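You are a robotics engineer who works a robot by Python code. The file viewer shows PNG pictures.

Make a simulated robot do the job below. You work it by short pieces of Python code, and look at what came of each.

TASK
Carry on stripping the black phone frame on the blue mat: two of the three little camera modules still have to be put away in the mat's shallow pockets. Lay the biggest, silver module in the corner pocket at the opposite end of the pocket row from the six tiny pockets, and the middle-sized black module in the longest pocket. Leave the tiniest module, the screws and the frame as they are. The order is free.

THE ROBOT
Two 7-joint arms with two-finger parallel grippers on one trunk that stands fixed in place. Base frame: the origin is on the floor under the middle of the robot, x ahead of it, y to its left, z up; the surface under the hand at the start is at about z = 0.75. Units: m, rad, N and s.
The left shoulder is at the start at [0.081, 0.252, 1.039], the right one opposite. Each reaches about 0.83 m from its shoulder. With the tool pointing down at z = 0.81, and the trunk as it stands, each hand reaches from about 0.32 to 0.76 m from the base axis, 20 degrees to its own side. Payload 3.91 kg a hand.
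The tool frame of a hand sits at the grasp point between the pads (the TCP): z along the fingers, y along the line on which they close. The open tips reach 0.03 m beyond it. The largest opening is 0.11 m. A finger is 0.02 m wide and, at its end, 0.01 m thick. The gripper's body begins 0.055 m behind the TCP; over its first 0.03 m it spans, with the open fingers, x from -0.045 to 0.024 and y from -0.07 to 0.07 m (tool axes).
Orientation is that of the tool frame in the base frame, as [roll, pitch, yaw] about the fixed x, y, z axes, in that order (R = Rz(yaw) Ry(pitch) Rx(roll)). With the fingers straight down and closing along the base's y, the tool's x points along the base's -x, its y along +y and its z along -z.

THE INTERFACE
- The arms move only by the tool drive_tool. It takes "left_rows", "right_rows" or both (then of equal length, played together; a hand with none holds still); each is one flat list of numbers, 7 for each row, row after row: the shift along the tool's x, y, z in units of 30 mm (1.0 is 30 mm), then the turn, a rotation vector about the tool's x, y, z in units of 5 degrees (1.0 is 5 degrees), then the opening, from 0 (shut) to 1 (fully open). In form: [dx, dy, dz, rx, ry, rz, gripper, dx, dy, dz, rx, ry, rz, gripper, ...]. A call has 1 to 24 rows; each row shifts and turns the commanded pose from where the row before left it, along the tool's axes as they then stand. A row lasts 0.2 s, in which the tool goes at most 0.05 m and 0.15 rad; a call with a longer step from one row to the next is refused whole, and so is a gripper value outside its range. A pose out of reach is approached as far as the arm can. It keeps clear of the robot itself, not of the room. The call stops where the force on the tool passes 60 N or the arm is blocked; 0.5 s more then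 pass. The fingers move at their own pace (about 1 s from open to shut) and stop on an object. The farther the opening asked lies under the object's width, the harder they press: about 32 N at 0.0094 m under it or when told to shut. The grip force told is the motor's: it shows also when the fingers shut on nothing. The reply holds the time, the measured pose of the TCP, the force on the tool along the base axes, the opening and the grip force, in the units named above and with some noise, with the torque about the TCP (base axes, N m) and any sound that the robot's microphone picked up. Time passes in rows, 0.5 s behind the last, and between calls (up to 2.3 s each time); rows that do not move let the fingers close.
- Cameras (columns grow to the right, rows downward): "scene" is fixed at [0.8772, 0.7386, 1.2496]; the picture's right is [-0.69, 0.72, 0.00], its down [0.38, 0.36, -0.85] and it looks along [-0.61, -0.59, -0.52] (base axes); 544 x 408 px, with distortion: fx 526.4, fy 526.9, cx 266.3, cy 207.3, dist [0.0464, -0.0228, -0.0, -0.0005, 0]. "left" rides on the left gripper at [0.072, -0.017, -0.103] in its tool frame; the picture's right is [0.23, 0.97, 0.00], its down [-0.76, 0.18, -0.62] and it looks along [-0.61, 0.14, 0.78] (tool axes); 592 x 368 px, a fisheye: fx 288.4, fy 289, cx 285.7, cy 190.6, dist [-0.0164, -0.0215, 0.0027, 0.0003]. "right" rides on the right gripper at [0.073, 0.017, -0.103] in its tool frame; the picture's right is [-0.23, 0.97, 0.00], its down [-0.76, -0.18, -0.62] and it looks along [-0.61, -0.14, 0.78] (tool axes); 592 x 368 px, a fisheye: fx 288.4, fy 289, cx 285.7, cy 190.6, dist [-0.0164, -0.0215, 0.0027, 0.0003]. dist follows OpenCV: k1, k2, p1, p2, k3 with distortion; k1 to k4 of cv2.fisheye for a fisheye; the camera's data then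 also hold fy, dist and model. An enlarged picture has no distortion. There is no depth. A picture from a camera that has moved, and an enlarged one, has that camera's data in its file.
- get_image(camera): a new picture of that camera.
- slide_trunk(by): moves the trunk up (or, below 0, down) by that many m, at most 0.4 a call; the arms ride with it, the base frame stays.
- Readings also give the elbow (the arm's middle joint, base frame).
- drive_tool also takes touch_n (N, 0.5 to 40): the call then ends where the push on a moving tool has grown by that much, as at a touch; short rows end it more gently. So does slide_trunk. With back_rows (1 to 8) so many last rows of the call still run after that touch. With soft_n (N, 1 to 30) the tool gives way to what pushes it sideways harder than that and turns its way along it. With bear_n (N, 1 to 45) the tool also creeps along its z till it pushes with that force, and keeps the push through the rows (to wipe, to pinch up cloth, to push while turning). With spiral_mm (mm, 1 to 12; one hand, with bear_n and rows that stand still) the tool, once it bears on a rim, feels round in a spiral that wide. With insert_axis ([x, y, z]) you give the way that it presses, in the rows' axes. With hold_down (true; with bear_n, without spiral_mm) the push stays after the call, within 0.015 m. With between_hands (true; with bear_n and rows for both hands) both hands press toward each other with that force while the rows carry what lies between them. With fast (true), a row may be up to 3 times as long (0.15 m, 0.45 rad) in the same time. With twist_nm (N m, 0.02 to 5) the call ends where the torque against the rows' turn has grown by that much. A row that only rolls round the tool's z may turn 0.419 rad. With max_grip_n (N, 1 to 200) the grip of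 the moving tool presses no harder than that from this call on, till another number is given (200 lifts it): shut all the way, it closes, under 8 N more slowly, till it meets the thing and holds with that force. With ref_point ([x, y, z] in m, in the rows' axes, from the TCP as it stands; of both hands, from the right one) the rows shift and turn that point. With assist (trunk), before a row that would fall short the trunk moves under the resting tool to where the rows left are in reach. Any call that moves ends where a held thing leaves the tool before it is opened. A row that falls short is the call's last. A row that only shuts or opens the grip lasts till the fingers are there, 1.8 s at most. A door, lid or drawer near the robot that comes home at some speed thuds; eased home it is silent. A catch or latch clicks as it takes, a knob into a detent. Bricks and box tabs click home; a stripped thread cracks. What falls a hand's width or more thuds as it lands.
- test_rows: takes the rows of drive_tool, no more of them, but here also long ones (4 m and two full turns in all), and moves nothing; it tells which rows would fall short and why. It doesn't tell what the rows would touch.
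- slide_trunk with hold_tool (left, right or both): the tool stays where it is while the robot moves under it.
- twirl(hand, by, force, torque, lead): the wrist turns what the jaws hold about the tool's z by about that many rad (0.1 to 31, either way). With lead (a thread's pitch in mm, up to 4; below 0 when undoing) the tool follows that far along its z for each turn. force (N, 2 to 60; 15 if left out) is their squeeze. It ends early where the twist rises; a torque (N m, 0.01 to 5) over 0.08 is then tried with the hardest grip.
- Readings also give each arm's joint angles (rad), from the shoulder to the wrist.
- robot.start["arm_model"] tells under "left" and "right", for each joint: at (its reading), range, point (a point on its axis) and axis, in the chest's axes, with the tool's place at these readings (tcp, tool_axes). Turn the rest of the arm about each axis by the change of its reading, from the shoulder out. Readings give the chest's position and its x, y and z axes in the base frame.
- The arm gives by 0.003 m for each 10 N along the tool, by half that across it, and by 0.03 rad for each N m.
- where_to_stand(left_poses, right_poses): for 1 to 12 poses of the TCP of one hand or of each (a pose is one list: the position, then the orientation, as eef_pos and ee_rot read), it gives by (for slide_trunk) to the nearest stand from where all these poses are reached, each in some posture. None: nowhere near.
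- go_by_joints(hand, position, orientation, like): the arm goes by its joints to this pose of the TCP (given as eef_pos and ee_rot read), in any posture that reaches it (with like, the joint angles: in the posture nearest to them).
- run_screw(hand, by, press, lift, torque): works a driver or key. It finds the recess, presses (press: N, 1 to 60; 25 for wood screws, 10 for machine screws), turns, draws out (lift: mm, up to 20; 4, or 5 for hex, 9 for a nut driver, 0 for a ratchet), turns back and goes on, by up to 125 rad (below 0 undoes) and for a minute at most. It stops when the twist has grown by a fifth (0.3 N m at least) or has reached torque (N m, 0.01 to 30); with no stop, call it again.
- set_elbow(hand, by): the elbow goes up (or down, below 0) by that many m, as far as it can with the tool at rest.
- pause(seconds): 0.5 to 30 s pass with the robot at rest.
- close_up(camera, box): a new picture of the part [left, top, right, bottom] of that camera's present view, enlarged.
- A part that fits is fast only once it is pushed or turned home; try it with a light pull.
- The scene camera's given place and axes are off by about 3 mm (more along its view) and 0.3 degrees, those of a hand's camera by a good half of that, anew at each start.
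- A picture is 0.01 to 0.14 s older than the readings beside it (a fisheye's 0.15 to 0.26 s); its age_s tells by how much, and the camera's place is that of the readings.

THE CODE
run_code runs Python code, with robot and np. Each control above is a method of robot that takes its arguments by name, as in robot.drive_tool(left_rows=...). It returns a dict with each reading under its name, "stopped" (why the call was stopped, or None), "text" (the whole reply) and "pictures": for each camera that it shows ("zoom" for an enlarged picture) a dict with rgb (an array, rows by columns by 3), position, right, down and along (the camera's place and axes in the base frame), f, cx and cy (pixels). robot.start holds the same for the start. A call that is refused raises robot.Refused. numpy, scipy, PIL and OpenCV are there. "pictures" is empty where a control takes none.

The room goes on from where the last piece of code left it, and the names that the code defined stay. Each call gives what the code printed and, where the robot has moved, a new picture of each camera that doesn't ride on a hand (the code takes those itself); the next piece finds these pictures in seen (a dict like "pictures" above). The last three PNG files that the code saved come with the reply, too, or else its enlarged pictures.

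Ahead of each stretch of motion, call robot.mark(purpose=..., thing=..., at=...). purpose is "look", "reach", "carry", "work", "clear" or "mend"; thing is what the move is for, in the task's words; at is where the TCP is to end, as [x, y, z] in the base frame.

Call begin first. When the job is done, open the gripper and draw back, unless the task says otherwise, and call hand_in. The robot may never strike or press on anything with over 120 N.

Request:
begin()

```text
The code runs in /workdir/runs/start0.
t: 0.0
left_eef_pos: [0.3355, 0.495, 0.9911]
left_ee_rot: [-3.14, 0.0, -3.141]
left_force: [-0.5, 0.3, -0.3]
left_wrist_torque: [-0.02, -0.02, 0.03]
left_gripper_width: 0.1102
left_grasp_force: 0.0
left_joint angles: [1.037, 2.14, -0.379, 2.065, 2.082, -1.449, 0.227]
left_elbow: [0.0336, 0.5383, 1.2031]
right_eef_pos: [0.4267, 0.0553, 1.0442]
right_ee_rot: [-3.141, -0.001, 3.14]
right_force: [-0.6, -0.1, 0.1]
right_wrist_torque: [0.01, -0.03, 0.01]
right_gripper_width: 0.1099
right_grasp_force: 0.1
right_joint angles: [2.316, -0.007, -1.145, 1.527, 1.724, -1.998, 1.602]
right_elbow: [0.4071, -0.2201, 1.1053]
trunk travel left (down, up): [-0.3, 0.214]
chest position: [0.0623, -0.0001, 1.05]
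chest axes: [[0.8328, -0.0002, -0.5536], [0.0002, 1.0, 0.0], [0.5536, -0.0001, 0.8328]]
at 0 s; pictures: scene
```

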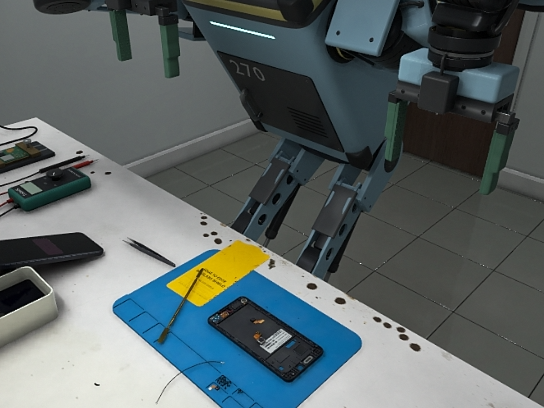

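```python
from PIL import Image
import cv2, json
print(robot.start.keys())
def save(p,name):
    Image.fromarray(p['rgb']).save(name)
def info(p):
    return {k:(np.round(v,4).tolist() if k!='rgb' and not isinstance(v,str) else (v.shape if k=='rgb' else v)) for k,v in p.items()}
r=robot.close_up(camera='scene',box=[100,230,370,408]); z0=r['pictures']['zoom']; print(info(z0)); save(z0,'z0.png')
r=robot.get_image(camera='left'); l0=r['pictures']['left']; print(info(l0)); save(l0,'l0.png')
r=robot.get_image(camera='right'); r0=r['pictures']['right']; print(info(r0)); save(r0,'r0.png')
print(robot.start['arm_model'])
```

```text
dict_keys(['stopped', 'text', 't', 'left_eef_pos', 'left_ee_rot', 'left_force', 'left_wrist_torque', 'left_gripper_width', 'left_grasp_force', 'left_joint angles', 'left_elbow', 'right_eef_pos', 'right_ee_rot', 'right_force', 'right_wrist_torque', 'right_gripper_width', 'right_grasp_force', 'right_joint angles', 'right_elbow', 'trunk travel left (down, up)', 'chest position', 'chest axes', 'pictures', 'arm_model'])
{'position': [0.8772, 0.7386, 1.2496], 'right': [-0.6941, 0.7199, 0.0], 'down': [0.375, 0.3615, -0.8536], 'along': [-0.6145, -0.5925, -0.5209], 'f': 1064.2, 'cx': 334.5, 'cy': -13.5, 'age_s': 0.09, 'rgb': (410, 544, 3)}
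{'position': [0.2635, 0.4777, 1.0946], 'right': [-0.2272, 0.9738, 0.0006], 'down': [0.7607, 0.1771, 0.6245], 'along': [0.6081, 0.1423, -0.781], 'f': 288.4, 'cx': 285.7, 'cy': 190.6, 'fy': 289.0, 'dist': [-0.0164, -0.0215, 0.0027, 0.0003], 'model': 'fisheye', 'age_s': 0.222, 'rgb': (368, 592, 3)}
{'position': [0.3571, 0.0749, 1.1485], 'right': [0.2288, 0.9735, -0.0002], 'down': [0.7606, -0.1786, 0.6241], 'along': [0.6074, -0.1429, -0.7814], 'f': 288.4, 'cx': 285.7, 'cy': 190.6, 'fy': 289.0, 'dist': [-0.0164, -0.0215, 0.0027, 0.0003], 'model': 'fisheye', 'age_s': 0.23, 'rgb': (368, 592, 3)}
{'left': {'at': [1.0369, 2.1403, -0.37874, 2.06472, 2.082, -1.4495, 0.22689], 'range': [[-1.15192, 2.96706], [-0.40143, 2.56563], [-2.56563, 2.56563], [0.03491, 2.51327], [-2.86234, 2.86234], [-2.00713, 2.00713], [-3.00197, 3.00197]], 'point': [[0.02, 0.182, 0.0], [0.02, 0.252, 0.0], [-0.0263, 0.3361, 0.0274], [-0.1122, 0.5383, 0.1106], [-0.0282, 0.5413, 0.1696], [0.154, 0.4946, 0.2604], [0.1845, 0.4946, 0.2146]], 'axis': [[0.0, -1.0, 0.0], [0.5089, 0.0, 0.8609], [0.4642, -0.8422, -0.2744], [0.4855, 0.501, -0.7165], [-0.8724, 0.2238, -0.4346], [-0.1874, -0.9742, -0.1254], [-0.5537, -0.0006, 0.8327]], 'slides': [False, False, False, False, False, False, False], 'tcp': [0.2592, 0.4947, 0.1022], 'tool_axes': [[-0.8327, 0.0006, -0.5537], [0.0001, 1.0, 0.0008], [0.5537, 0.0006, -0.8327]]}, 'right': {'at': [2.31553, -0.00733, -1.14406, 1.52734, 1.72404, -1.99858, 1.60291], 'range': [[-1.15192, 2.96706], [-0.40143, 2.56563], [-2.56563, 2.56563], [0.03491, 2.51327], [-2.86234, 2.86234], [-2.00713, 2.00713], [-3.00197, 3.00197]], 'point': [[0.02, -0.182, 0.0], [0.02, -0.252, 0.0], [0.0934, -0.2513, 0.0677], [0.2562, -0.2223, 0.2345], [0.2537, -0.1338, 0.2868], [0.2008, 0.0563, 0.3555], [0.2313,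 0.0562, 0.3097]], 'axis': [[0.0, -1.0, 0.0], [0.6777, 0.0, -0.7353], [0.7353, 0.0073, 0.6777], [-0.6147, -0.4139, 0.6714], [-0.2531, 0.9098, 0.329], [0.8321, 0.0312, 0.5538], [0.5541, -0.0007, -0.8324]], 'slides': [False, False, False, False, False, False, False], 'tcp': [0.3061, 0.0561, 0.1974], 'tool_axes': [[-0.8324, 0.0009, -0.5541], [0.0011, 1.0, -0.0001], [0.5541, -0.0007, -0.8324]]}}
at 0 s; pictures: z0.png, l0.png, r0.png
```

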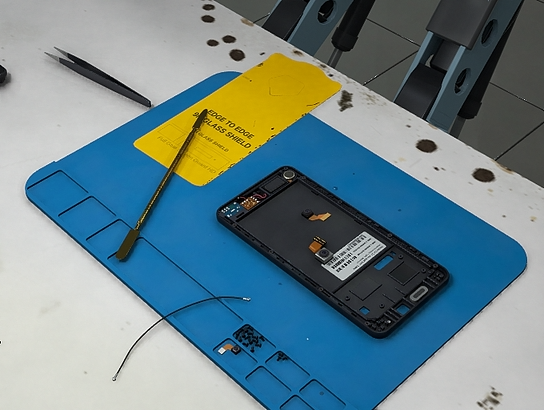

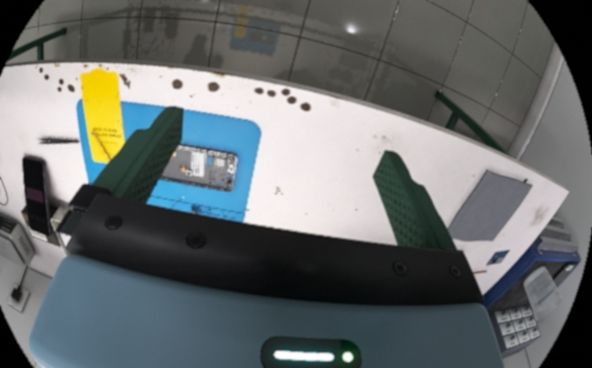

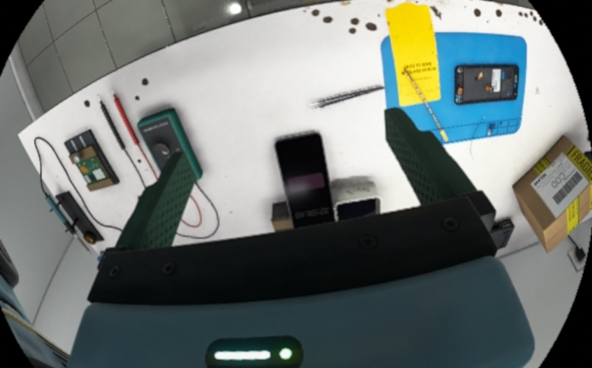

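```python
r=robot.close_up(camera='scene',box=[200,290,330,388]); z1=r['pictures']['zoom']; print(info(z1)); save(z1,'z1.png')
r=robot.close_up(camera='scene',box=[105,285,215,368]); z2=r['pictures']['zoom']; print(info(z2)); save(z2,'z2.png')
r=robot.close_up(camera='right',box=[420,40,540,150]); z3=r['pictures']['zoom']; print(info(z3)); save(z3,'z3.png')
```

```text
{'position': [0.8772, 0.7386, 1.2496], 'right': [-0.6941, 0.7199, 0.0], 'down': [0.375, 0.3615, -0.8536], 'along': [-0.6145, -0.5925, -0.5209], 'f': 2207.7, 'cx': 277.2, 'cy': -344.8, 'age_s': 0.09, 'rgb': (410, 544, 3)}
{'position': [0.8772, 0.7386, 1.2496], 'right': [-0.6941, 0.7199, 0.0], 'down': [0.375, 0.3615, -0.8536], 'along': [-0.6145, -0.5925, -0.5209], 'f': 2611.9, 'cx': 796.5, 'cy': -383.3, 'age_s': 0.09, 'rgb': (410, 544, 3)}
{'position': [0.3571, 0.0749, 1.1485], 'right': [0.2288, 0.9735, -0.0002], 'down': [0.7606, -0.1786, 0.6241], 'along': [0.6074, -0.1429, -0.7814], 'f': 557.7, 'cx': -284.2, 'cy': 597.6, 'age_s': 0.23, 'rgb': (592, 592, 3)}
at 0 s; pictures: z1.png, z2.png, z3.png
```

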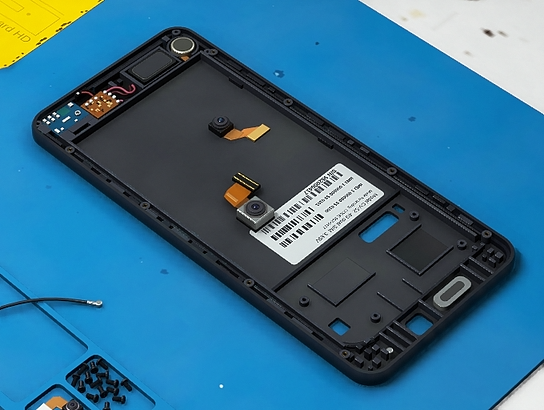

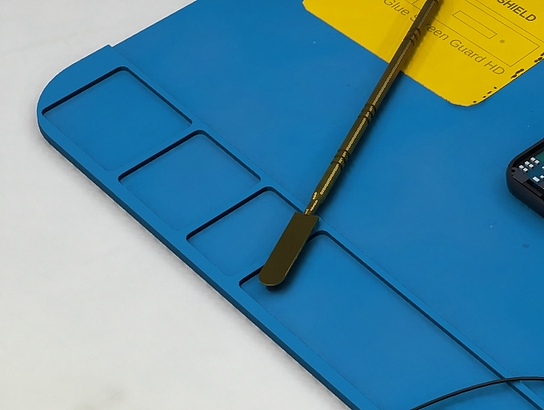

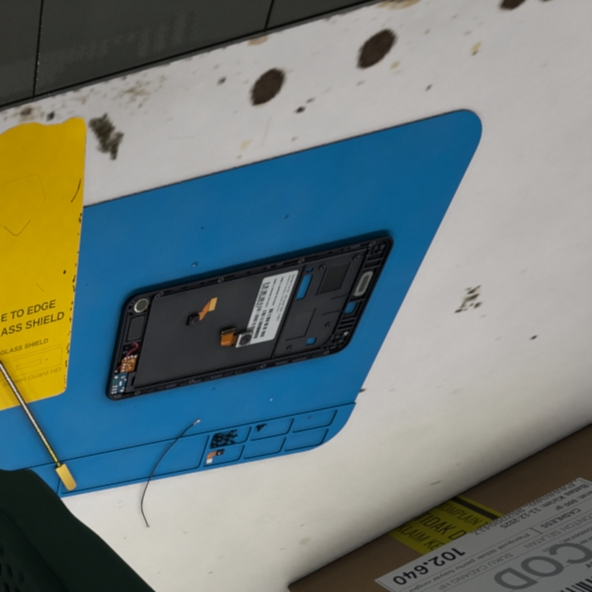

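```python
r=robot.close_up(camera='scene',box=[235,308,285,353]); z4=r['pictures']['zoom']; print(info(z4)); 
r=robot.close_up(camera='left',box=[150,125,260,230]); z5=r['pictures']['zoom']; print(info(z5)); save(z5,'z5.png')
r=robot.close_up(camera='right',box=[455,55,515,115]); z6=r['pictures']['zoom']; print(info(z6)); save(z6,'z6.png')
def big(p,name,s=2):
    Image.fromarray(p['rgb']).resize((p['rgb'].shape[1]*s,p['rgb'].shape[0]*s),Image.LANCZOS).save(name)
big(z4,'z4.png')
```

```text
{'position': [0.8772, 0.7386, 1.2496], 'right': [-0.6941, 0.7199, 0.0], 'down': [0.375, 0.3615, -0.8536], 'along': [-0.6145, -0.5925, -0.5209], 'f': 4822.6, 'cx': 329.2, 'cy': -919.6, 'age_s': 0.09, 'rgb': (410, 544, 3)}
{'position': [0.2635, 0.4777, 1.0946], 'right': [-0.2272, 0.9738, 0.0006], 'down': [0.7607, 0.1771, 0.6245], 'along': [0.6081, 0.1423, -0.781], 'f': 1366.8, 'cx': 713.9, 'cy': 366.2, 'age_s': 0.222, 'rgb': (592, 592, 3)}
{'position': [0.3571, 0.0749, 1.1485], 'right': [0.2288, 0.9735, -0.0002], 'down': [0.7606, -0.1786, 0.6241], 'along': [0.6074, -0.1429, -0.7814], 'f': 1147.5, 'cx': -796.2, 'cy': 882.7, 'age_s': 0.23, 'rgb': (592, 592, 3)}
at 0 s; pictures: z5.png, z6.png, z4.png
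```

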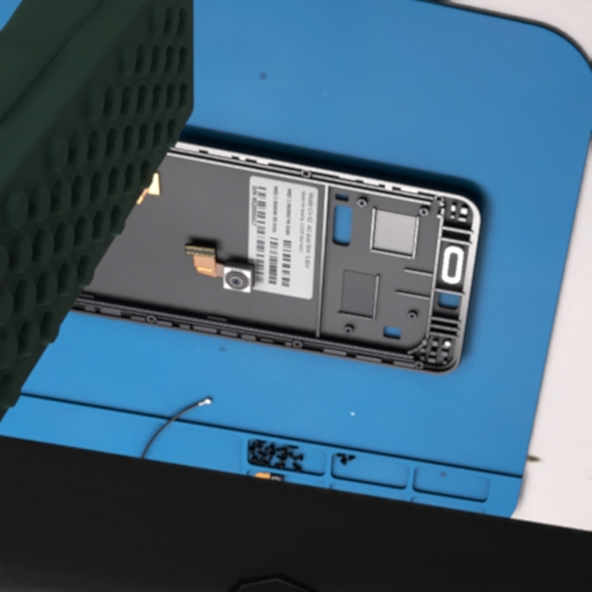

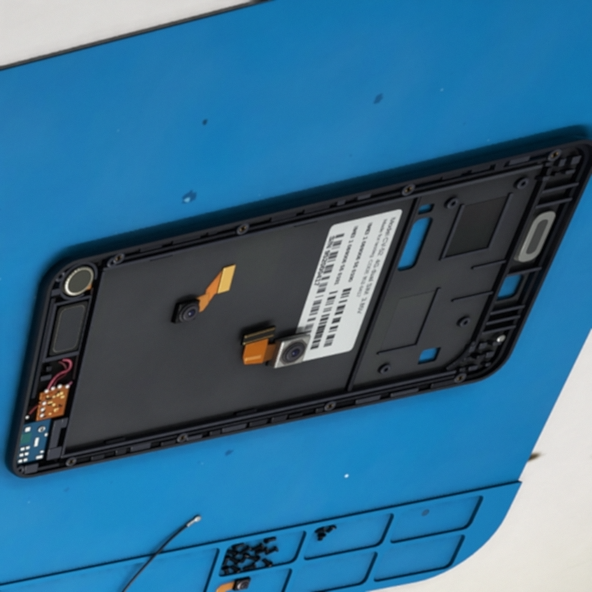

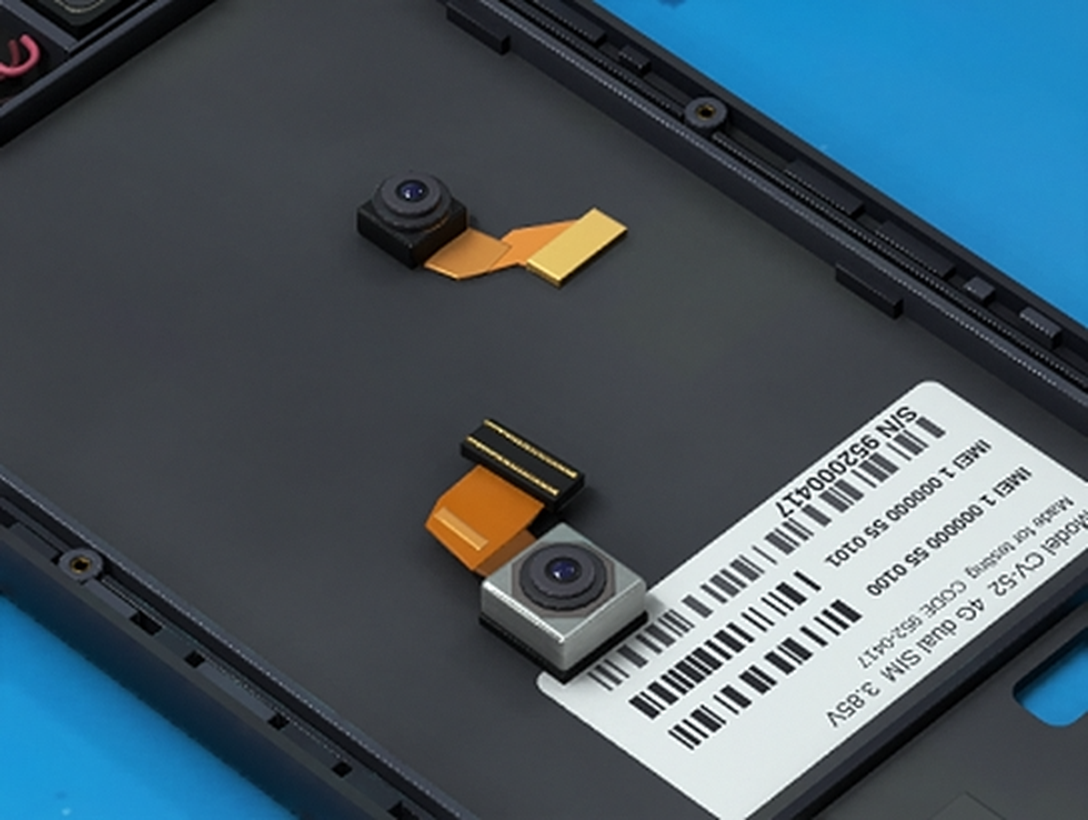

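```python
def ray(p,u,v):
    R=np.array([p['right'],p['down'],p['along']],float).T
    if p.get('model')=='fisheye':
        K=np.array([[p['f'],0,p['cx']],[0,p['fy'],p['cy']],[0,0,1]])
        q=cv2.fisheye.undistortPoints(np.array([[[u,v]]],float),K,np.array(p['dist'],float))[0,0]
    elif 'dist' in p:
        K=np.array([[p['f'],0,p['cx']],[0,p['fy'],p['cy']],[0,0,1]])
        q=cv2.undistortPoints(np.array([[[u,v]]],float),K,np.array(p['dist'],float))[0,0]
    else:
        q=np.array([(u-p['cx'])/p['f'],(v-p['cy'])/p['f']])
    d=R@np.array([q[0],q[1],1.]); return np.array(p['position'],float),d/np.linalg.norm(d)
def onz(p,u,v,z):
    o,d=ray(p,u,v); return o+d*(z-o[2])/d[2]
def tri(obs):
    A=np.zeros((3,3));b=np.zeros(3);rs=[]
    for p,u,v in obs:
        o,d=ray(p,u,v);M=np.eye(3)-np.outer(d,d);A+=M;b+=M@o;rs.append((o,M))
    X=np.linalg.solve(A,b)
    return X,[round(float(np.linalg.norm(M@(X-o)))*1000,2) for o,M in rs]
def proj(p,X):
    X=np.atleast_2d(X).astype(float)
    R=np.array([p['right'],p['down'],p['along']],float)
    C=(X-np.array(p['position']))@R.T
    if p.get('model')=='fisheye':
        K=np.array([[p['f'],0,p['cx']],[0,p['fy'],p['cy']],[0,0,1]])
        return cv2.fisheye.projectPoints(C.reshape(-1,1,3),np.zeros(3),np.zeros(3),K,np.array(p['dist'],float))[0].reshape(-1,2)
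    if 'dist' in p:
        K=np.array([[p['f'],0,p['cx']],[0,p['fy'],p['cy']],[0,0,1]])
        return cv2.projectPoints(C.reshape(-1,1,3),np.zeros(3),np.zeros(3),K,np.array(p['dist'],float))[0].reshape(-1,2)
    return np.c_[C[:,0]/C[:,2]*p['f']+p['cx'],C[:,1]/C[:,2]*p['f']+p['cy']]
def ortho(p,z,x0,x1,y0,y1,res=0.0002,grid=0.01):
    # picture: up = +x ; left = +y
    xs=np.arange(x1,x0,-res);ys=np.arange(y1,y0,-res)
    XX,YY=np.meshgrid(xs,ys,indexing='ij')
    uv=proj(p,np.c_[XX.ravel(),YY.ravel(),np.full(XX.size,z)]).astype(np.float32)
    im=cv2.remap(p['rgb'],uv[:,0].reshape(XX.shape),uv[:,1].reshape(XX.shape),cv2.INTER_CUBIC)
    im=np.ascontiguousarray(im)
    if grid:
        for x in np.arange(np.ceil(x0/grid)*grid,x1,grid):
            r_=int(round((x1-x)/res)); cv2.line(im,(0,r_),(8,r_),(255,0,0),1); cv2.putText(im,'%.3f'%x,(10,r_+4),0,0.35,(255,60,60),1)
            for y in np.arange(np.ceil(y0/grid)*grid,y1,grid):
                c=int(round((y1-y)/res)); cv2.circle(im,(c,r_),1,(255,0,0),-1)
        for y in np.arange(np.ceil(y0/grid)*grid,y1,grid):
            c=int(round((y1-y)/res)); cv2.putText(im,('%.3f'%y)[1:],(c-14,12),0,0.33,(255,60,60),1)
    return im
np.set_printoptions(precision=4,suppress=True)
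print('silver lens',tri([(z4,562/2-.25,571/2-.25),(z5,237,279),(z6,294,351)]))
print('black lens',tri([(z4,409/2-.25,190/2-.25),(z6,189,313)]))
print('label corner1',tri([(z4,928/2,378/2),(z5,249,177),(z6,331,225)]))
print('white speck',tri([(z1,221,385.5),(z5,352.5,413.5),(z6,346.5,476)]))
print('cable end',tri([(z1,99,304),(z5,208,401),(z6,197,519)]))
print('spot',tri([(z1,279,73),(z6,190,196)]))
```

```text
silver lens (array([0.5298, 0.3927, 0.7536]), [1.46, 1.93, 1.49])
black lens (array([0.5109, 0.3587, 0.753 ]), [0.86, 0.86])
label corner1 (array([0.4948, 0.3949, 0.7492]), [1.95, 2.19, 1.21])
white speck (array([0.5818, 0.4296, 0.7474]), [1.68, 1.93, 1.43])
cable end (array([0.5861, 0.3829, 0.7484]), [1.83, 1.97, 1.44])
spot (array([0.4777, 0.3532, 0.7477]), [0.7, 0.7])
at 0 s; pictures: none, as the robot has not moved
```

```python
Image.fromarray(ortho(z0,0.7475,0.42,0.68,0.17,0.53,res=0.0003,grid=0.02)).save('o0.png')
Image.fromarray(ortho(z4,0.750,0.485,0.555,0.335,0.415,res=0.0001,grid=0.01)).save('o1.png')
Image.fromarray(ortho(z6,0.750,0.465,0.585,0.305,0.475,res=0.0002,grid=0.01)).save('o2.png')
```

```text
at 0 s; pictures: o0.png, o1.png, o2.png
```

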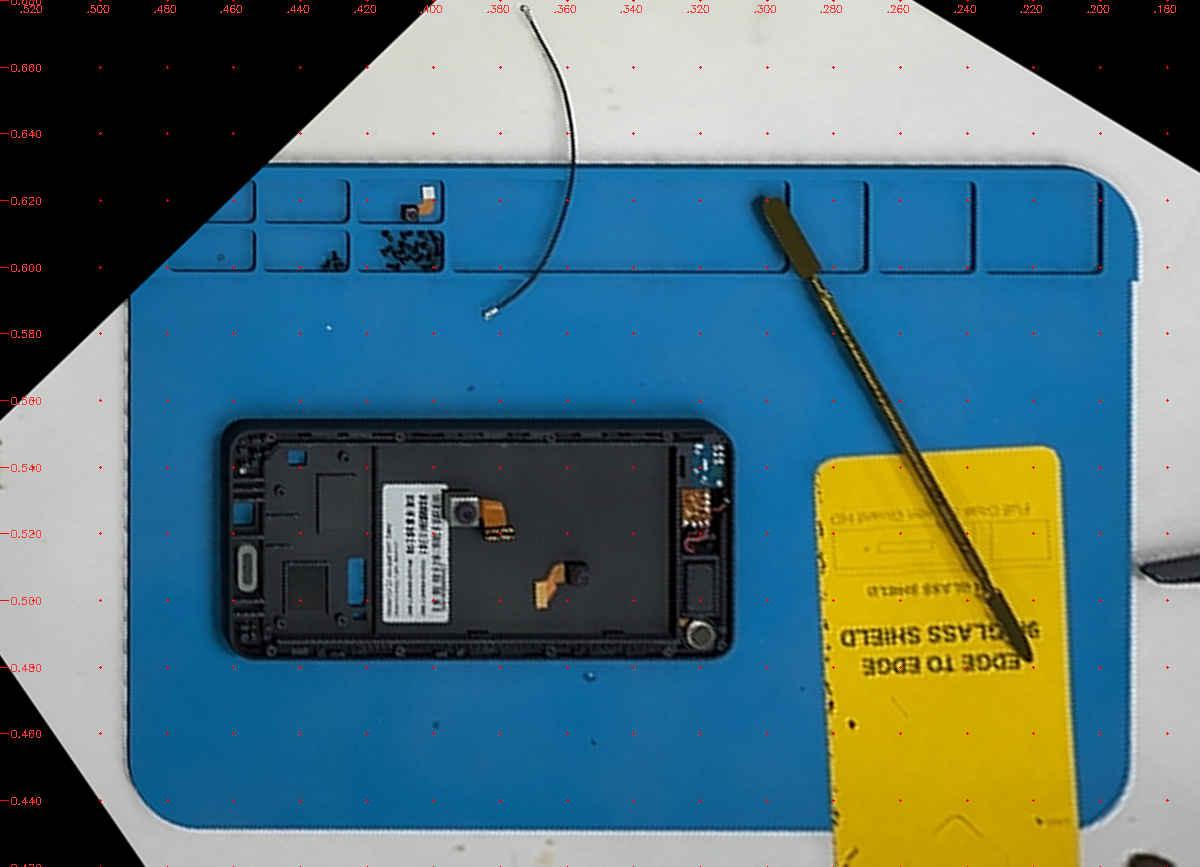

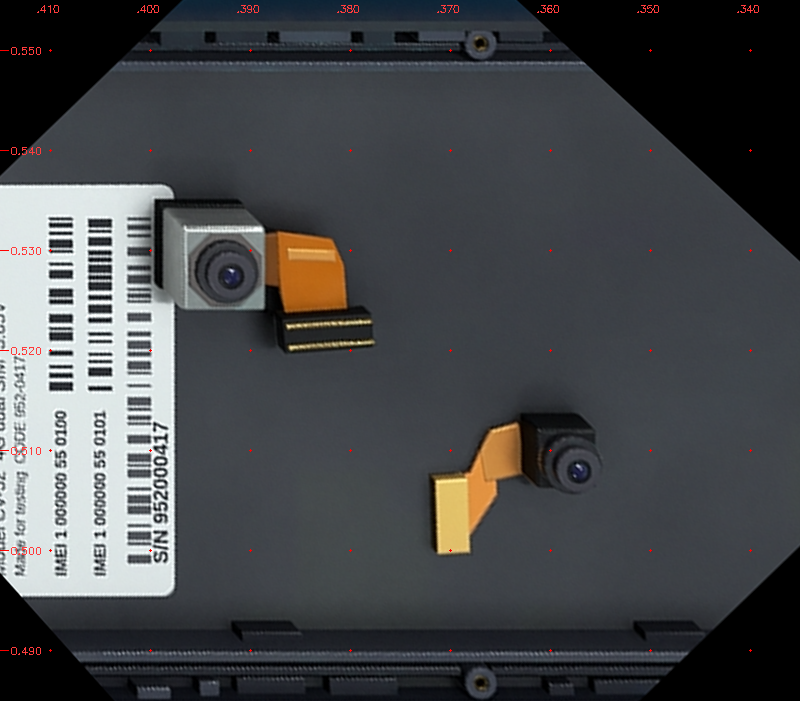

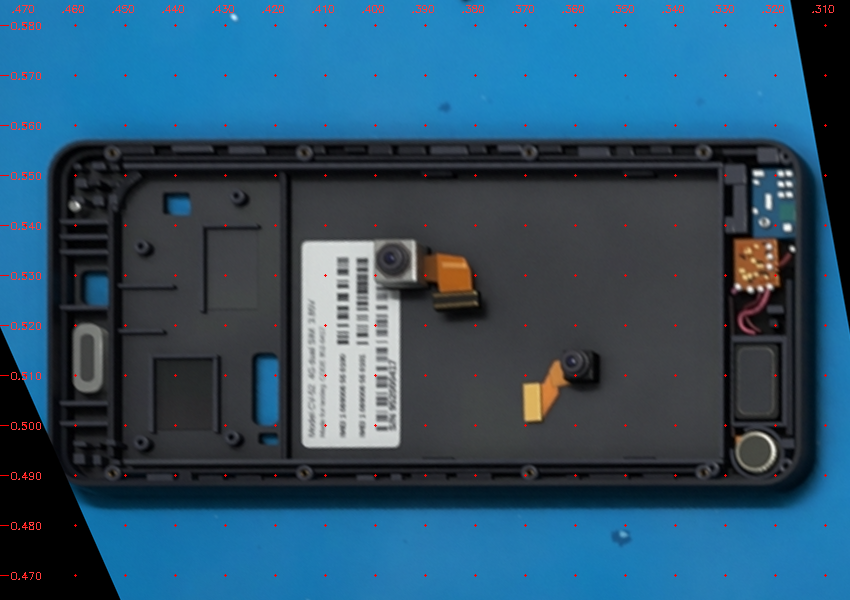

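```python
r=robot.close_up(camera='scene',box=[370,90,530,210]); f0=r['pictures']['zoom']; big(f0,'f0.png')
r=robot.close_up(camera='scene',box=[108,290,168,335]); pk=r['pictures']['zoom']; big(pk,'pk.png'); print(info(pk))
r=robot.close_up(camera='left',box=[350,135,470,255]); f1=r['pictures']['zoom']; save(f1,'f1.png'); print(info(f1))
for uv in [(513,183),(560,137),(548,250),(590,165)]:
    print(uv,onz(r0,*uv,0.745),onz(r0,*uv,0.82))
```

```text
{'position': [0.8772, 0.7386, 1.2496], 'right': [-0.6941, 0.7199, 0.0], 'down': [0.375, 0.3615, -0.8536], 'along': [-0.6145, -0.5925, -0.5209], 'f': 4805.1, 'cx': 1436.9, 'cy': -749.9, 'age_s': 0.09, 'rgb': (410, 544, 3)}
{'position': [0.2635, 0.4777, 1.0946], 'right': [-0.2272, 0.9738, 0.0006], 'down': [0.7607, 0.1771, 0.6245], 'along': [0.6081, 0.1423, -0.781], 'f': 1087.0, 'cx': -246.6, 'cy': 275.1, 'age_s': 0.222, 'rgb': (592, 592, 3)}
(513, 183) [0.7682 0.5132 0.745 ] [0.6918 0.4317 0.82  ]
(560, 137) [0.6616 0.6633 0.745 ] [0.605  0.5539 0.82  ]
(548, 250) [1.1644 0.8791 0.745 ] [1.0144 0.7297 0.82  ]
(590, 165) [0.7844 0.9153 0.745 ] [0.705  0.7591 0.82  ]
at 0 s; pictures: f0.png, pk.png, f1.png
```

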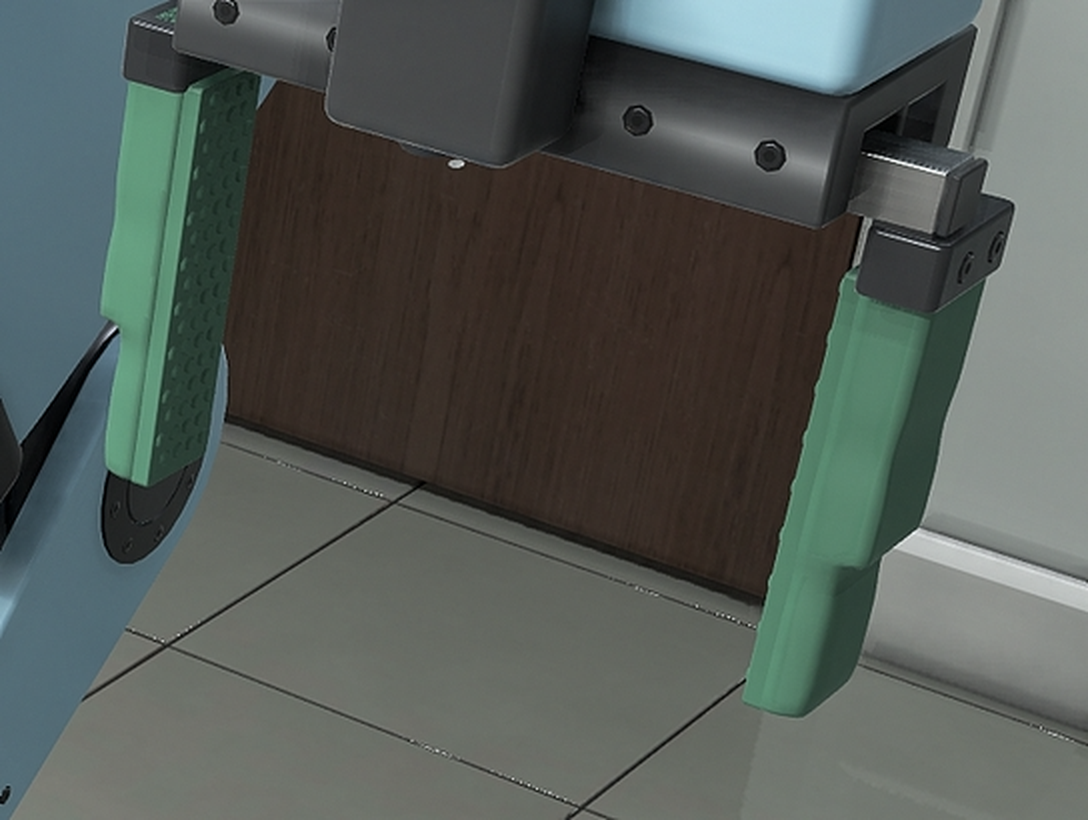

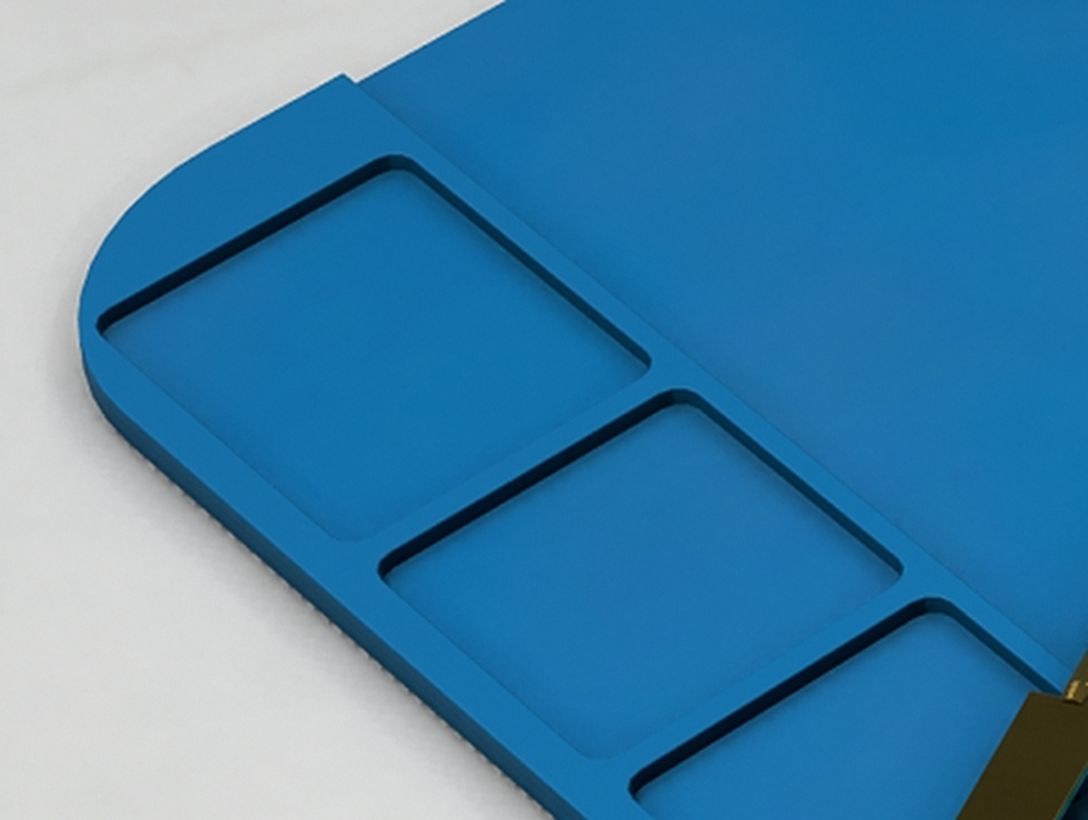

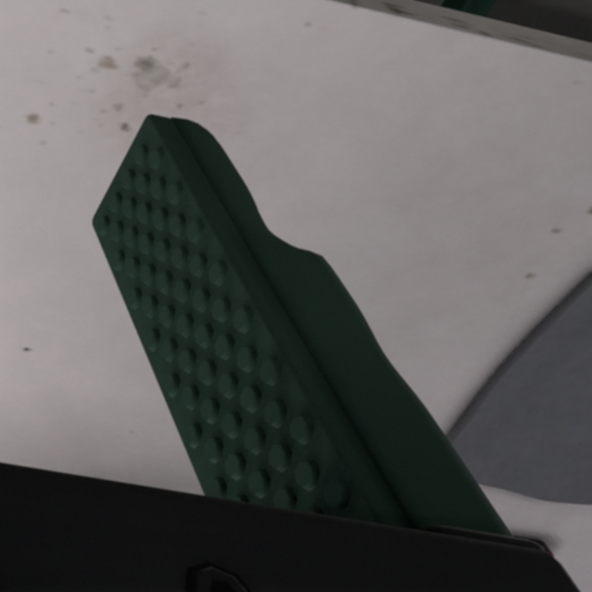

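```python
from scipy.spatial.transform import Rotation as Rot, Slerp
def Rof(rpy): return Rot.from_euler('xyz',rpy)
def Rdown(yaw): return Rot.from_euler('xyz',[np.pi,0,yaw])
state={'p':np.array(robot.start['left_eef_pos']),'R':Rof(robot.start['left_ee_rot']),'g':1.0}
def rows_from(poses,p,R):
    out=[]
    for (q,S,g) in poses:
        d=R.inv().apply(q-p)/0.03; w=(R.inv()*S).as_rotvec()/np.radians(5)
        out+= [*map(float,d),*map(float,w),float(g)]
        p,R=q,S
    return out
def ease(s): return s*s*(3-2*s)
def line(p0,R0,g0,p1,R1,g1,n,e=ease):
    sl=Slerp([0,1],Rot.concatenate([R0,R1]))
    return [(p0+(np.array(p1)-p0)*e(i/n),sl(min(1,e(i/n))),g0+(g1-g0)*min(1,e(i/n))) for i in range(1,n+1)]
for yaw in (-np.pi/2,np.pi/2):
    R1=Rdown(yaw); print('tool x',R1.apply([1,0,0]))
    P=[(np.array(q),R1,0.15) for q in [(0.531,0.399,0.82),(0.531,0.399,0.78),(0.612,0.225,0.81),(0.612,0.225,0.777),(0.511,0.355,0.81),(0.511,0.355,0.78),(0.612,0.325,0.81),(0.612,0.325,0.777),(0.56,0.35,0.92)]]
    print(robot.test_rows(left_rows=rows_from(P,state['p'],state['R']))['text'])
# finger tips in the start picture
R0=state['R'];p0=state['p']
for y in (0.055,-0.055):
    for x in (0.01,-0.01):
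        print(x,y,proj(f1,p0+R0.apply([x,y,0.03])),proj(z5,p0+R0.apply([x,y,0.03])))
```

```text
tool x [ 0. -1.  0.]
every row is in reach
tool x [0. 1. 0.]
every row is in reach
0.01 0.055 [[154.4843 107.4266]] [[1218.2257  155.3665]]
-0.01 0.055 [[ 94.8618 220.3999]] [[1143.256   297.4198]]
0.01 -0.055 [[-652.1079  -65.7317]] [[204.0121 -62.3638]]
-0.01 -0.055 [[-652.0696   73.3704]] [[204.0602 112.5441]]
at 0 s; pictures: scene
```

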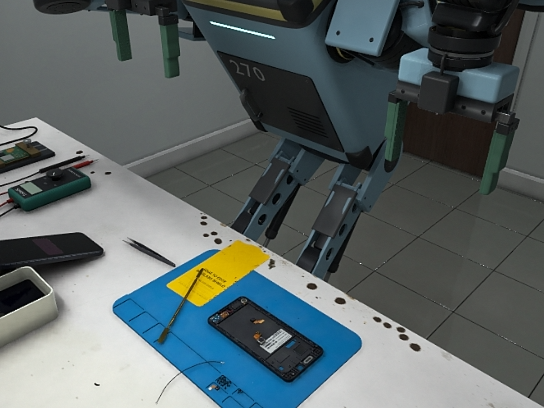

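```python
RD=Rdown(-np.pi/2)
def show(r):
    print('stopped',r['stopped'],'pos',r['left_eef_pos'],'rot',r['left_ee_rot'],'F',r['left_force'],'w',r['left_gripper_width'],'grip',r['left_grasp_force'])
def run(poses,**kw):
    r=robot.drive_tool(left_rows=rows_from(poses,state['p'],state['R']),**kw)
    state['p'],state['R'],state['g']=poses[-1]
    state['r']=r
    show(r); return r
def go(p1,n,g=None,R=None,**kw):
    return run(line(state['p'],state['R'],state['g'],np.array(p1,float),state['R'] if R is None else R,state['g'] if g is None else g,n),**kw)
robot.mark(purpose='reach',thing='silver camera module',at=[0.531,0.399,0.812])
r=go([0.531,0.399,0.812],17,g=0.0135/0.11,R=RD)
print(r['text'])
a0=robot.get_image(camera='left')['pictures']['left']; save(a0,'a0.png'); print(info(a0))
```

```text
stopped None pos [0.5328, 0.398, 0.8118] rot [-3.14, 0.003, -1.575] F [0.3, 0.2, 0.2] w 0.0141 grip 0.0
t: 3.8
left_eef_pos: [0.5328, 0.398, 0.8118]
left_ee_rot: [-3.14, 0.003, -1.575]
left_force: [0.3, 0.2, 0.2]
left_wrist_torque: [0.01, -0.02, -0.04]
left_gripper_width: 0.0141
left_grasp_force: 0.0
left_joint angles: [-0.291, 2.365, 0.374, 1.667, 2.086, -0.935, 1.988]
left_elbow: [0.2868, 0.478, 1.1716]
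right_eef_pos: [0.4267, 0.0553, 1.0443]
right_ee_rot: [-3.141, -0.001, 3.14]
right_force: [-1.1, 0.4, -0.6]
right_wrist_torque: [0.0, 0.02, 0.02]
right_gripper_width: 0.1099
right_grasp_force: 0.0
right_joint angles: [2.316, -0.007, -1.143, 1.527, 1.724, -2.0, 1.604]
right_elbow: [0.4071, -0.2201, 1.1053]
left joints allow a turn about the tool's z of: [5.061, -1.222]
trunk travel left (down, up): [-0.3, 0.214]
chest position: [0.0625, -0.0002, 1.0496]
chest axes: [[0.8325, 0.0001, -0.554], [0.0, 1.0, 0.0001], [0.554, -0.0001, 0.8325]]
{'position': [0.548, 0.3251, 0.915], 'right': [-0.9746, -0.2237, -0.0006], 'down': [-0.1748, 0.7595, 0.6266], 'along': [-0.1397, 0.6108, -0.7794], 'f': 288.4, 'cx': 285.7, 'cy': 190.6, 'fy': 289.0, 'dist': [-0.0164, -0.0215, 0.0027, 0.0003], 'model': 'fisheye', 'age_s': 0.246, 'rgb': (368, 592, 3)}
at 4 s; pictures: scene, a0.png
```

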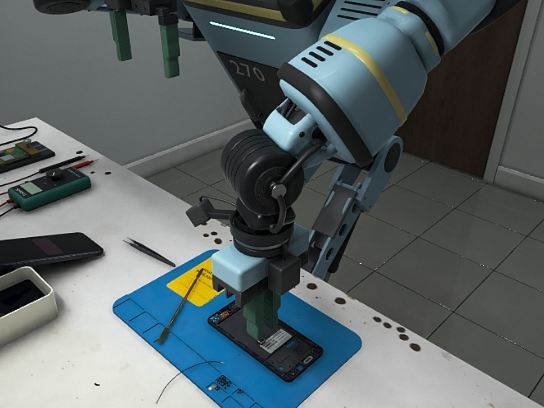

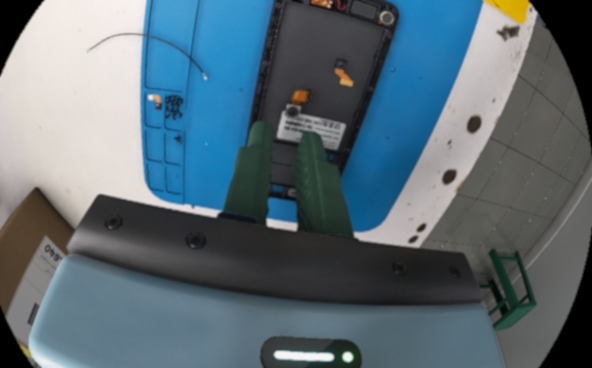

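```python
r=robot.close_up(camera='left',box=[240,75,340,175]); a1=r['pictures']['zoom']; print(info(a1)); show(r); ra1=r
r=robot.close_up(camera='left',box=[275,45,375,145]); a2=r['pictures']['zoom']; show(r)
r=robot.close_up(camera='scene',box=[225,300,305,360]); s1=r['pictures']['zoom']; show(r)
big(a1,'a1.png'); big(a2,'a2.png'); big(s1,'s1.png')
```

```text
{'position': [0.548, 0.3251, 0.915], 'right': [-0.9746, -0.2237, -0.0006], 'down': [-0.1748, 0.7595, 0.6266], 'along': [-0.1397, 0.6108, -0.7794], 'f': 1573.5, 'cx': 269.9, 'cy': 676.9, 'age_s': 0.246, 'rgb': (592, 592, 3)}
Traceback (most recent call last):
  File "code9", line 2, in <module>
    r=robot.close_up(camera='left',box=[240,75,340,175]); a1=r['pictures']['zoom']; print(info(a1)); show(r); ra1=r
                                                                                                     ~~~~^^^
  File "code8", line 4, in show
    print('stopped',r['stopped'],'pos',r['left_eef_pos'],'rot',r['left_ee_rot'],'F',r['left_force'],'w',r['left_gripper_width'],'grip',r['left_grasp_force'])
                                       ~^^^^^^^^^^^^^^^^
KeyError: 'left_eef_pos'
at 4 s; pictures: 020_zoom.png
```

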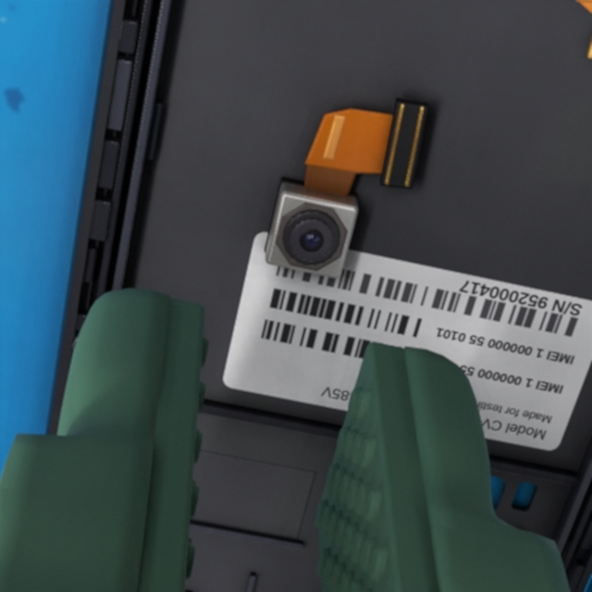

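```python
a2=robot.close_up(camera='left',box=[275,45,375,145])['pictures']['zoom']
s1=robot.close_up(camera='scene',box=[225,300,305,360])['pictures']['zoom']
pa=np.array(state['r']['left_eef_pos']);Ra=Rof(state['r']['left_ee_rot'])
print('cam in tool',Ra.inv().apply(np.array(a1['position'])-pa))
def mark(p,pts,s=2,col=(255,0,0)):
    im=np.array(Image.fromarray(p['rgb']).resize((p['rgb'].shape[1]*s,p['rgb'].shape[0]*s),Image.LANCZOS))
    for uv in proj(p,np.array(pts)):
        cv2.circle(im,(int(round((uv[0]+.5)*s-.5)),int(round((uv[1]+.5)*s-.5))),3,col,-1)
    return Image.fromarray(im)
def tips(pa,Ra,w): return [pa+Ra.apply([x,y,0.03]) for y in (w/2,-w/2) for x in (0.01,-0.01)]
T=tips(pa,Ra,0.0141)
print(proj(a1,T))
mark(a1,T).save('a1.png'); big(a2,'a2.png'); mark(s1,T).save('s1.png')
print('silver lens',tri([(z4,562/2-.25,571/2-.25),(z5,237,279),(z6,294,351),(a1,311,239)]))
print('silver lens L',tri([(z5,237,279),(a1,311,239)]))
print('silver lens L+scene',tri([(z4,562/2-.25,571/2-.25),(a1,311,239)]))
print('silver lens L+R',tri([(z6,294,351),(a1,311,239)]))
```

```text
cam in tool [ 0.0725 -0.0157 -0.1034]
[[352.782  333.5568]
 [300.9033 511.9222]
 [203.3373 301.3331]
 [162.4616 484.5363]]
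silver lens (array([0.5293, 0.3924, 0.7536]), [1.7, 1.45, 1.95, 1.21])
silver lens L (array([0.5283, 0.3913, 0.7544]), [0.12, 0.12])
silver lens L+scene (array([0.5281, 0.3927, 0.751 ]), [0.14, 0.14])
silver lens L+R (array([0.5289, 0.3895, 0.759 ]), [0.0, 0.0])
at 4 s; pictures: a1.png, a2.png, s1.png
```

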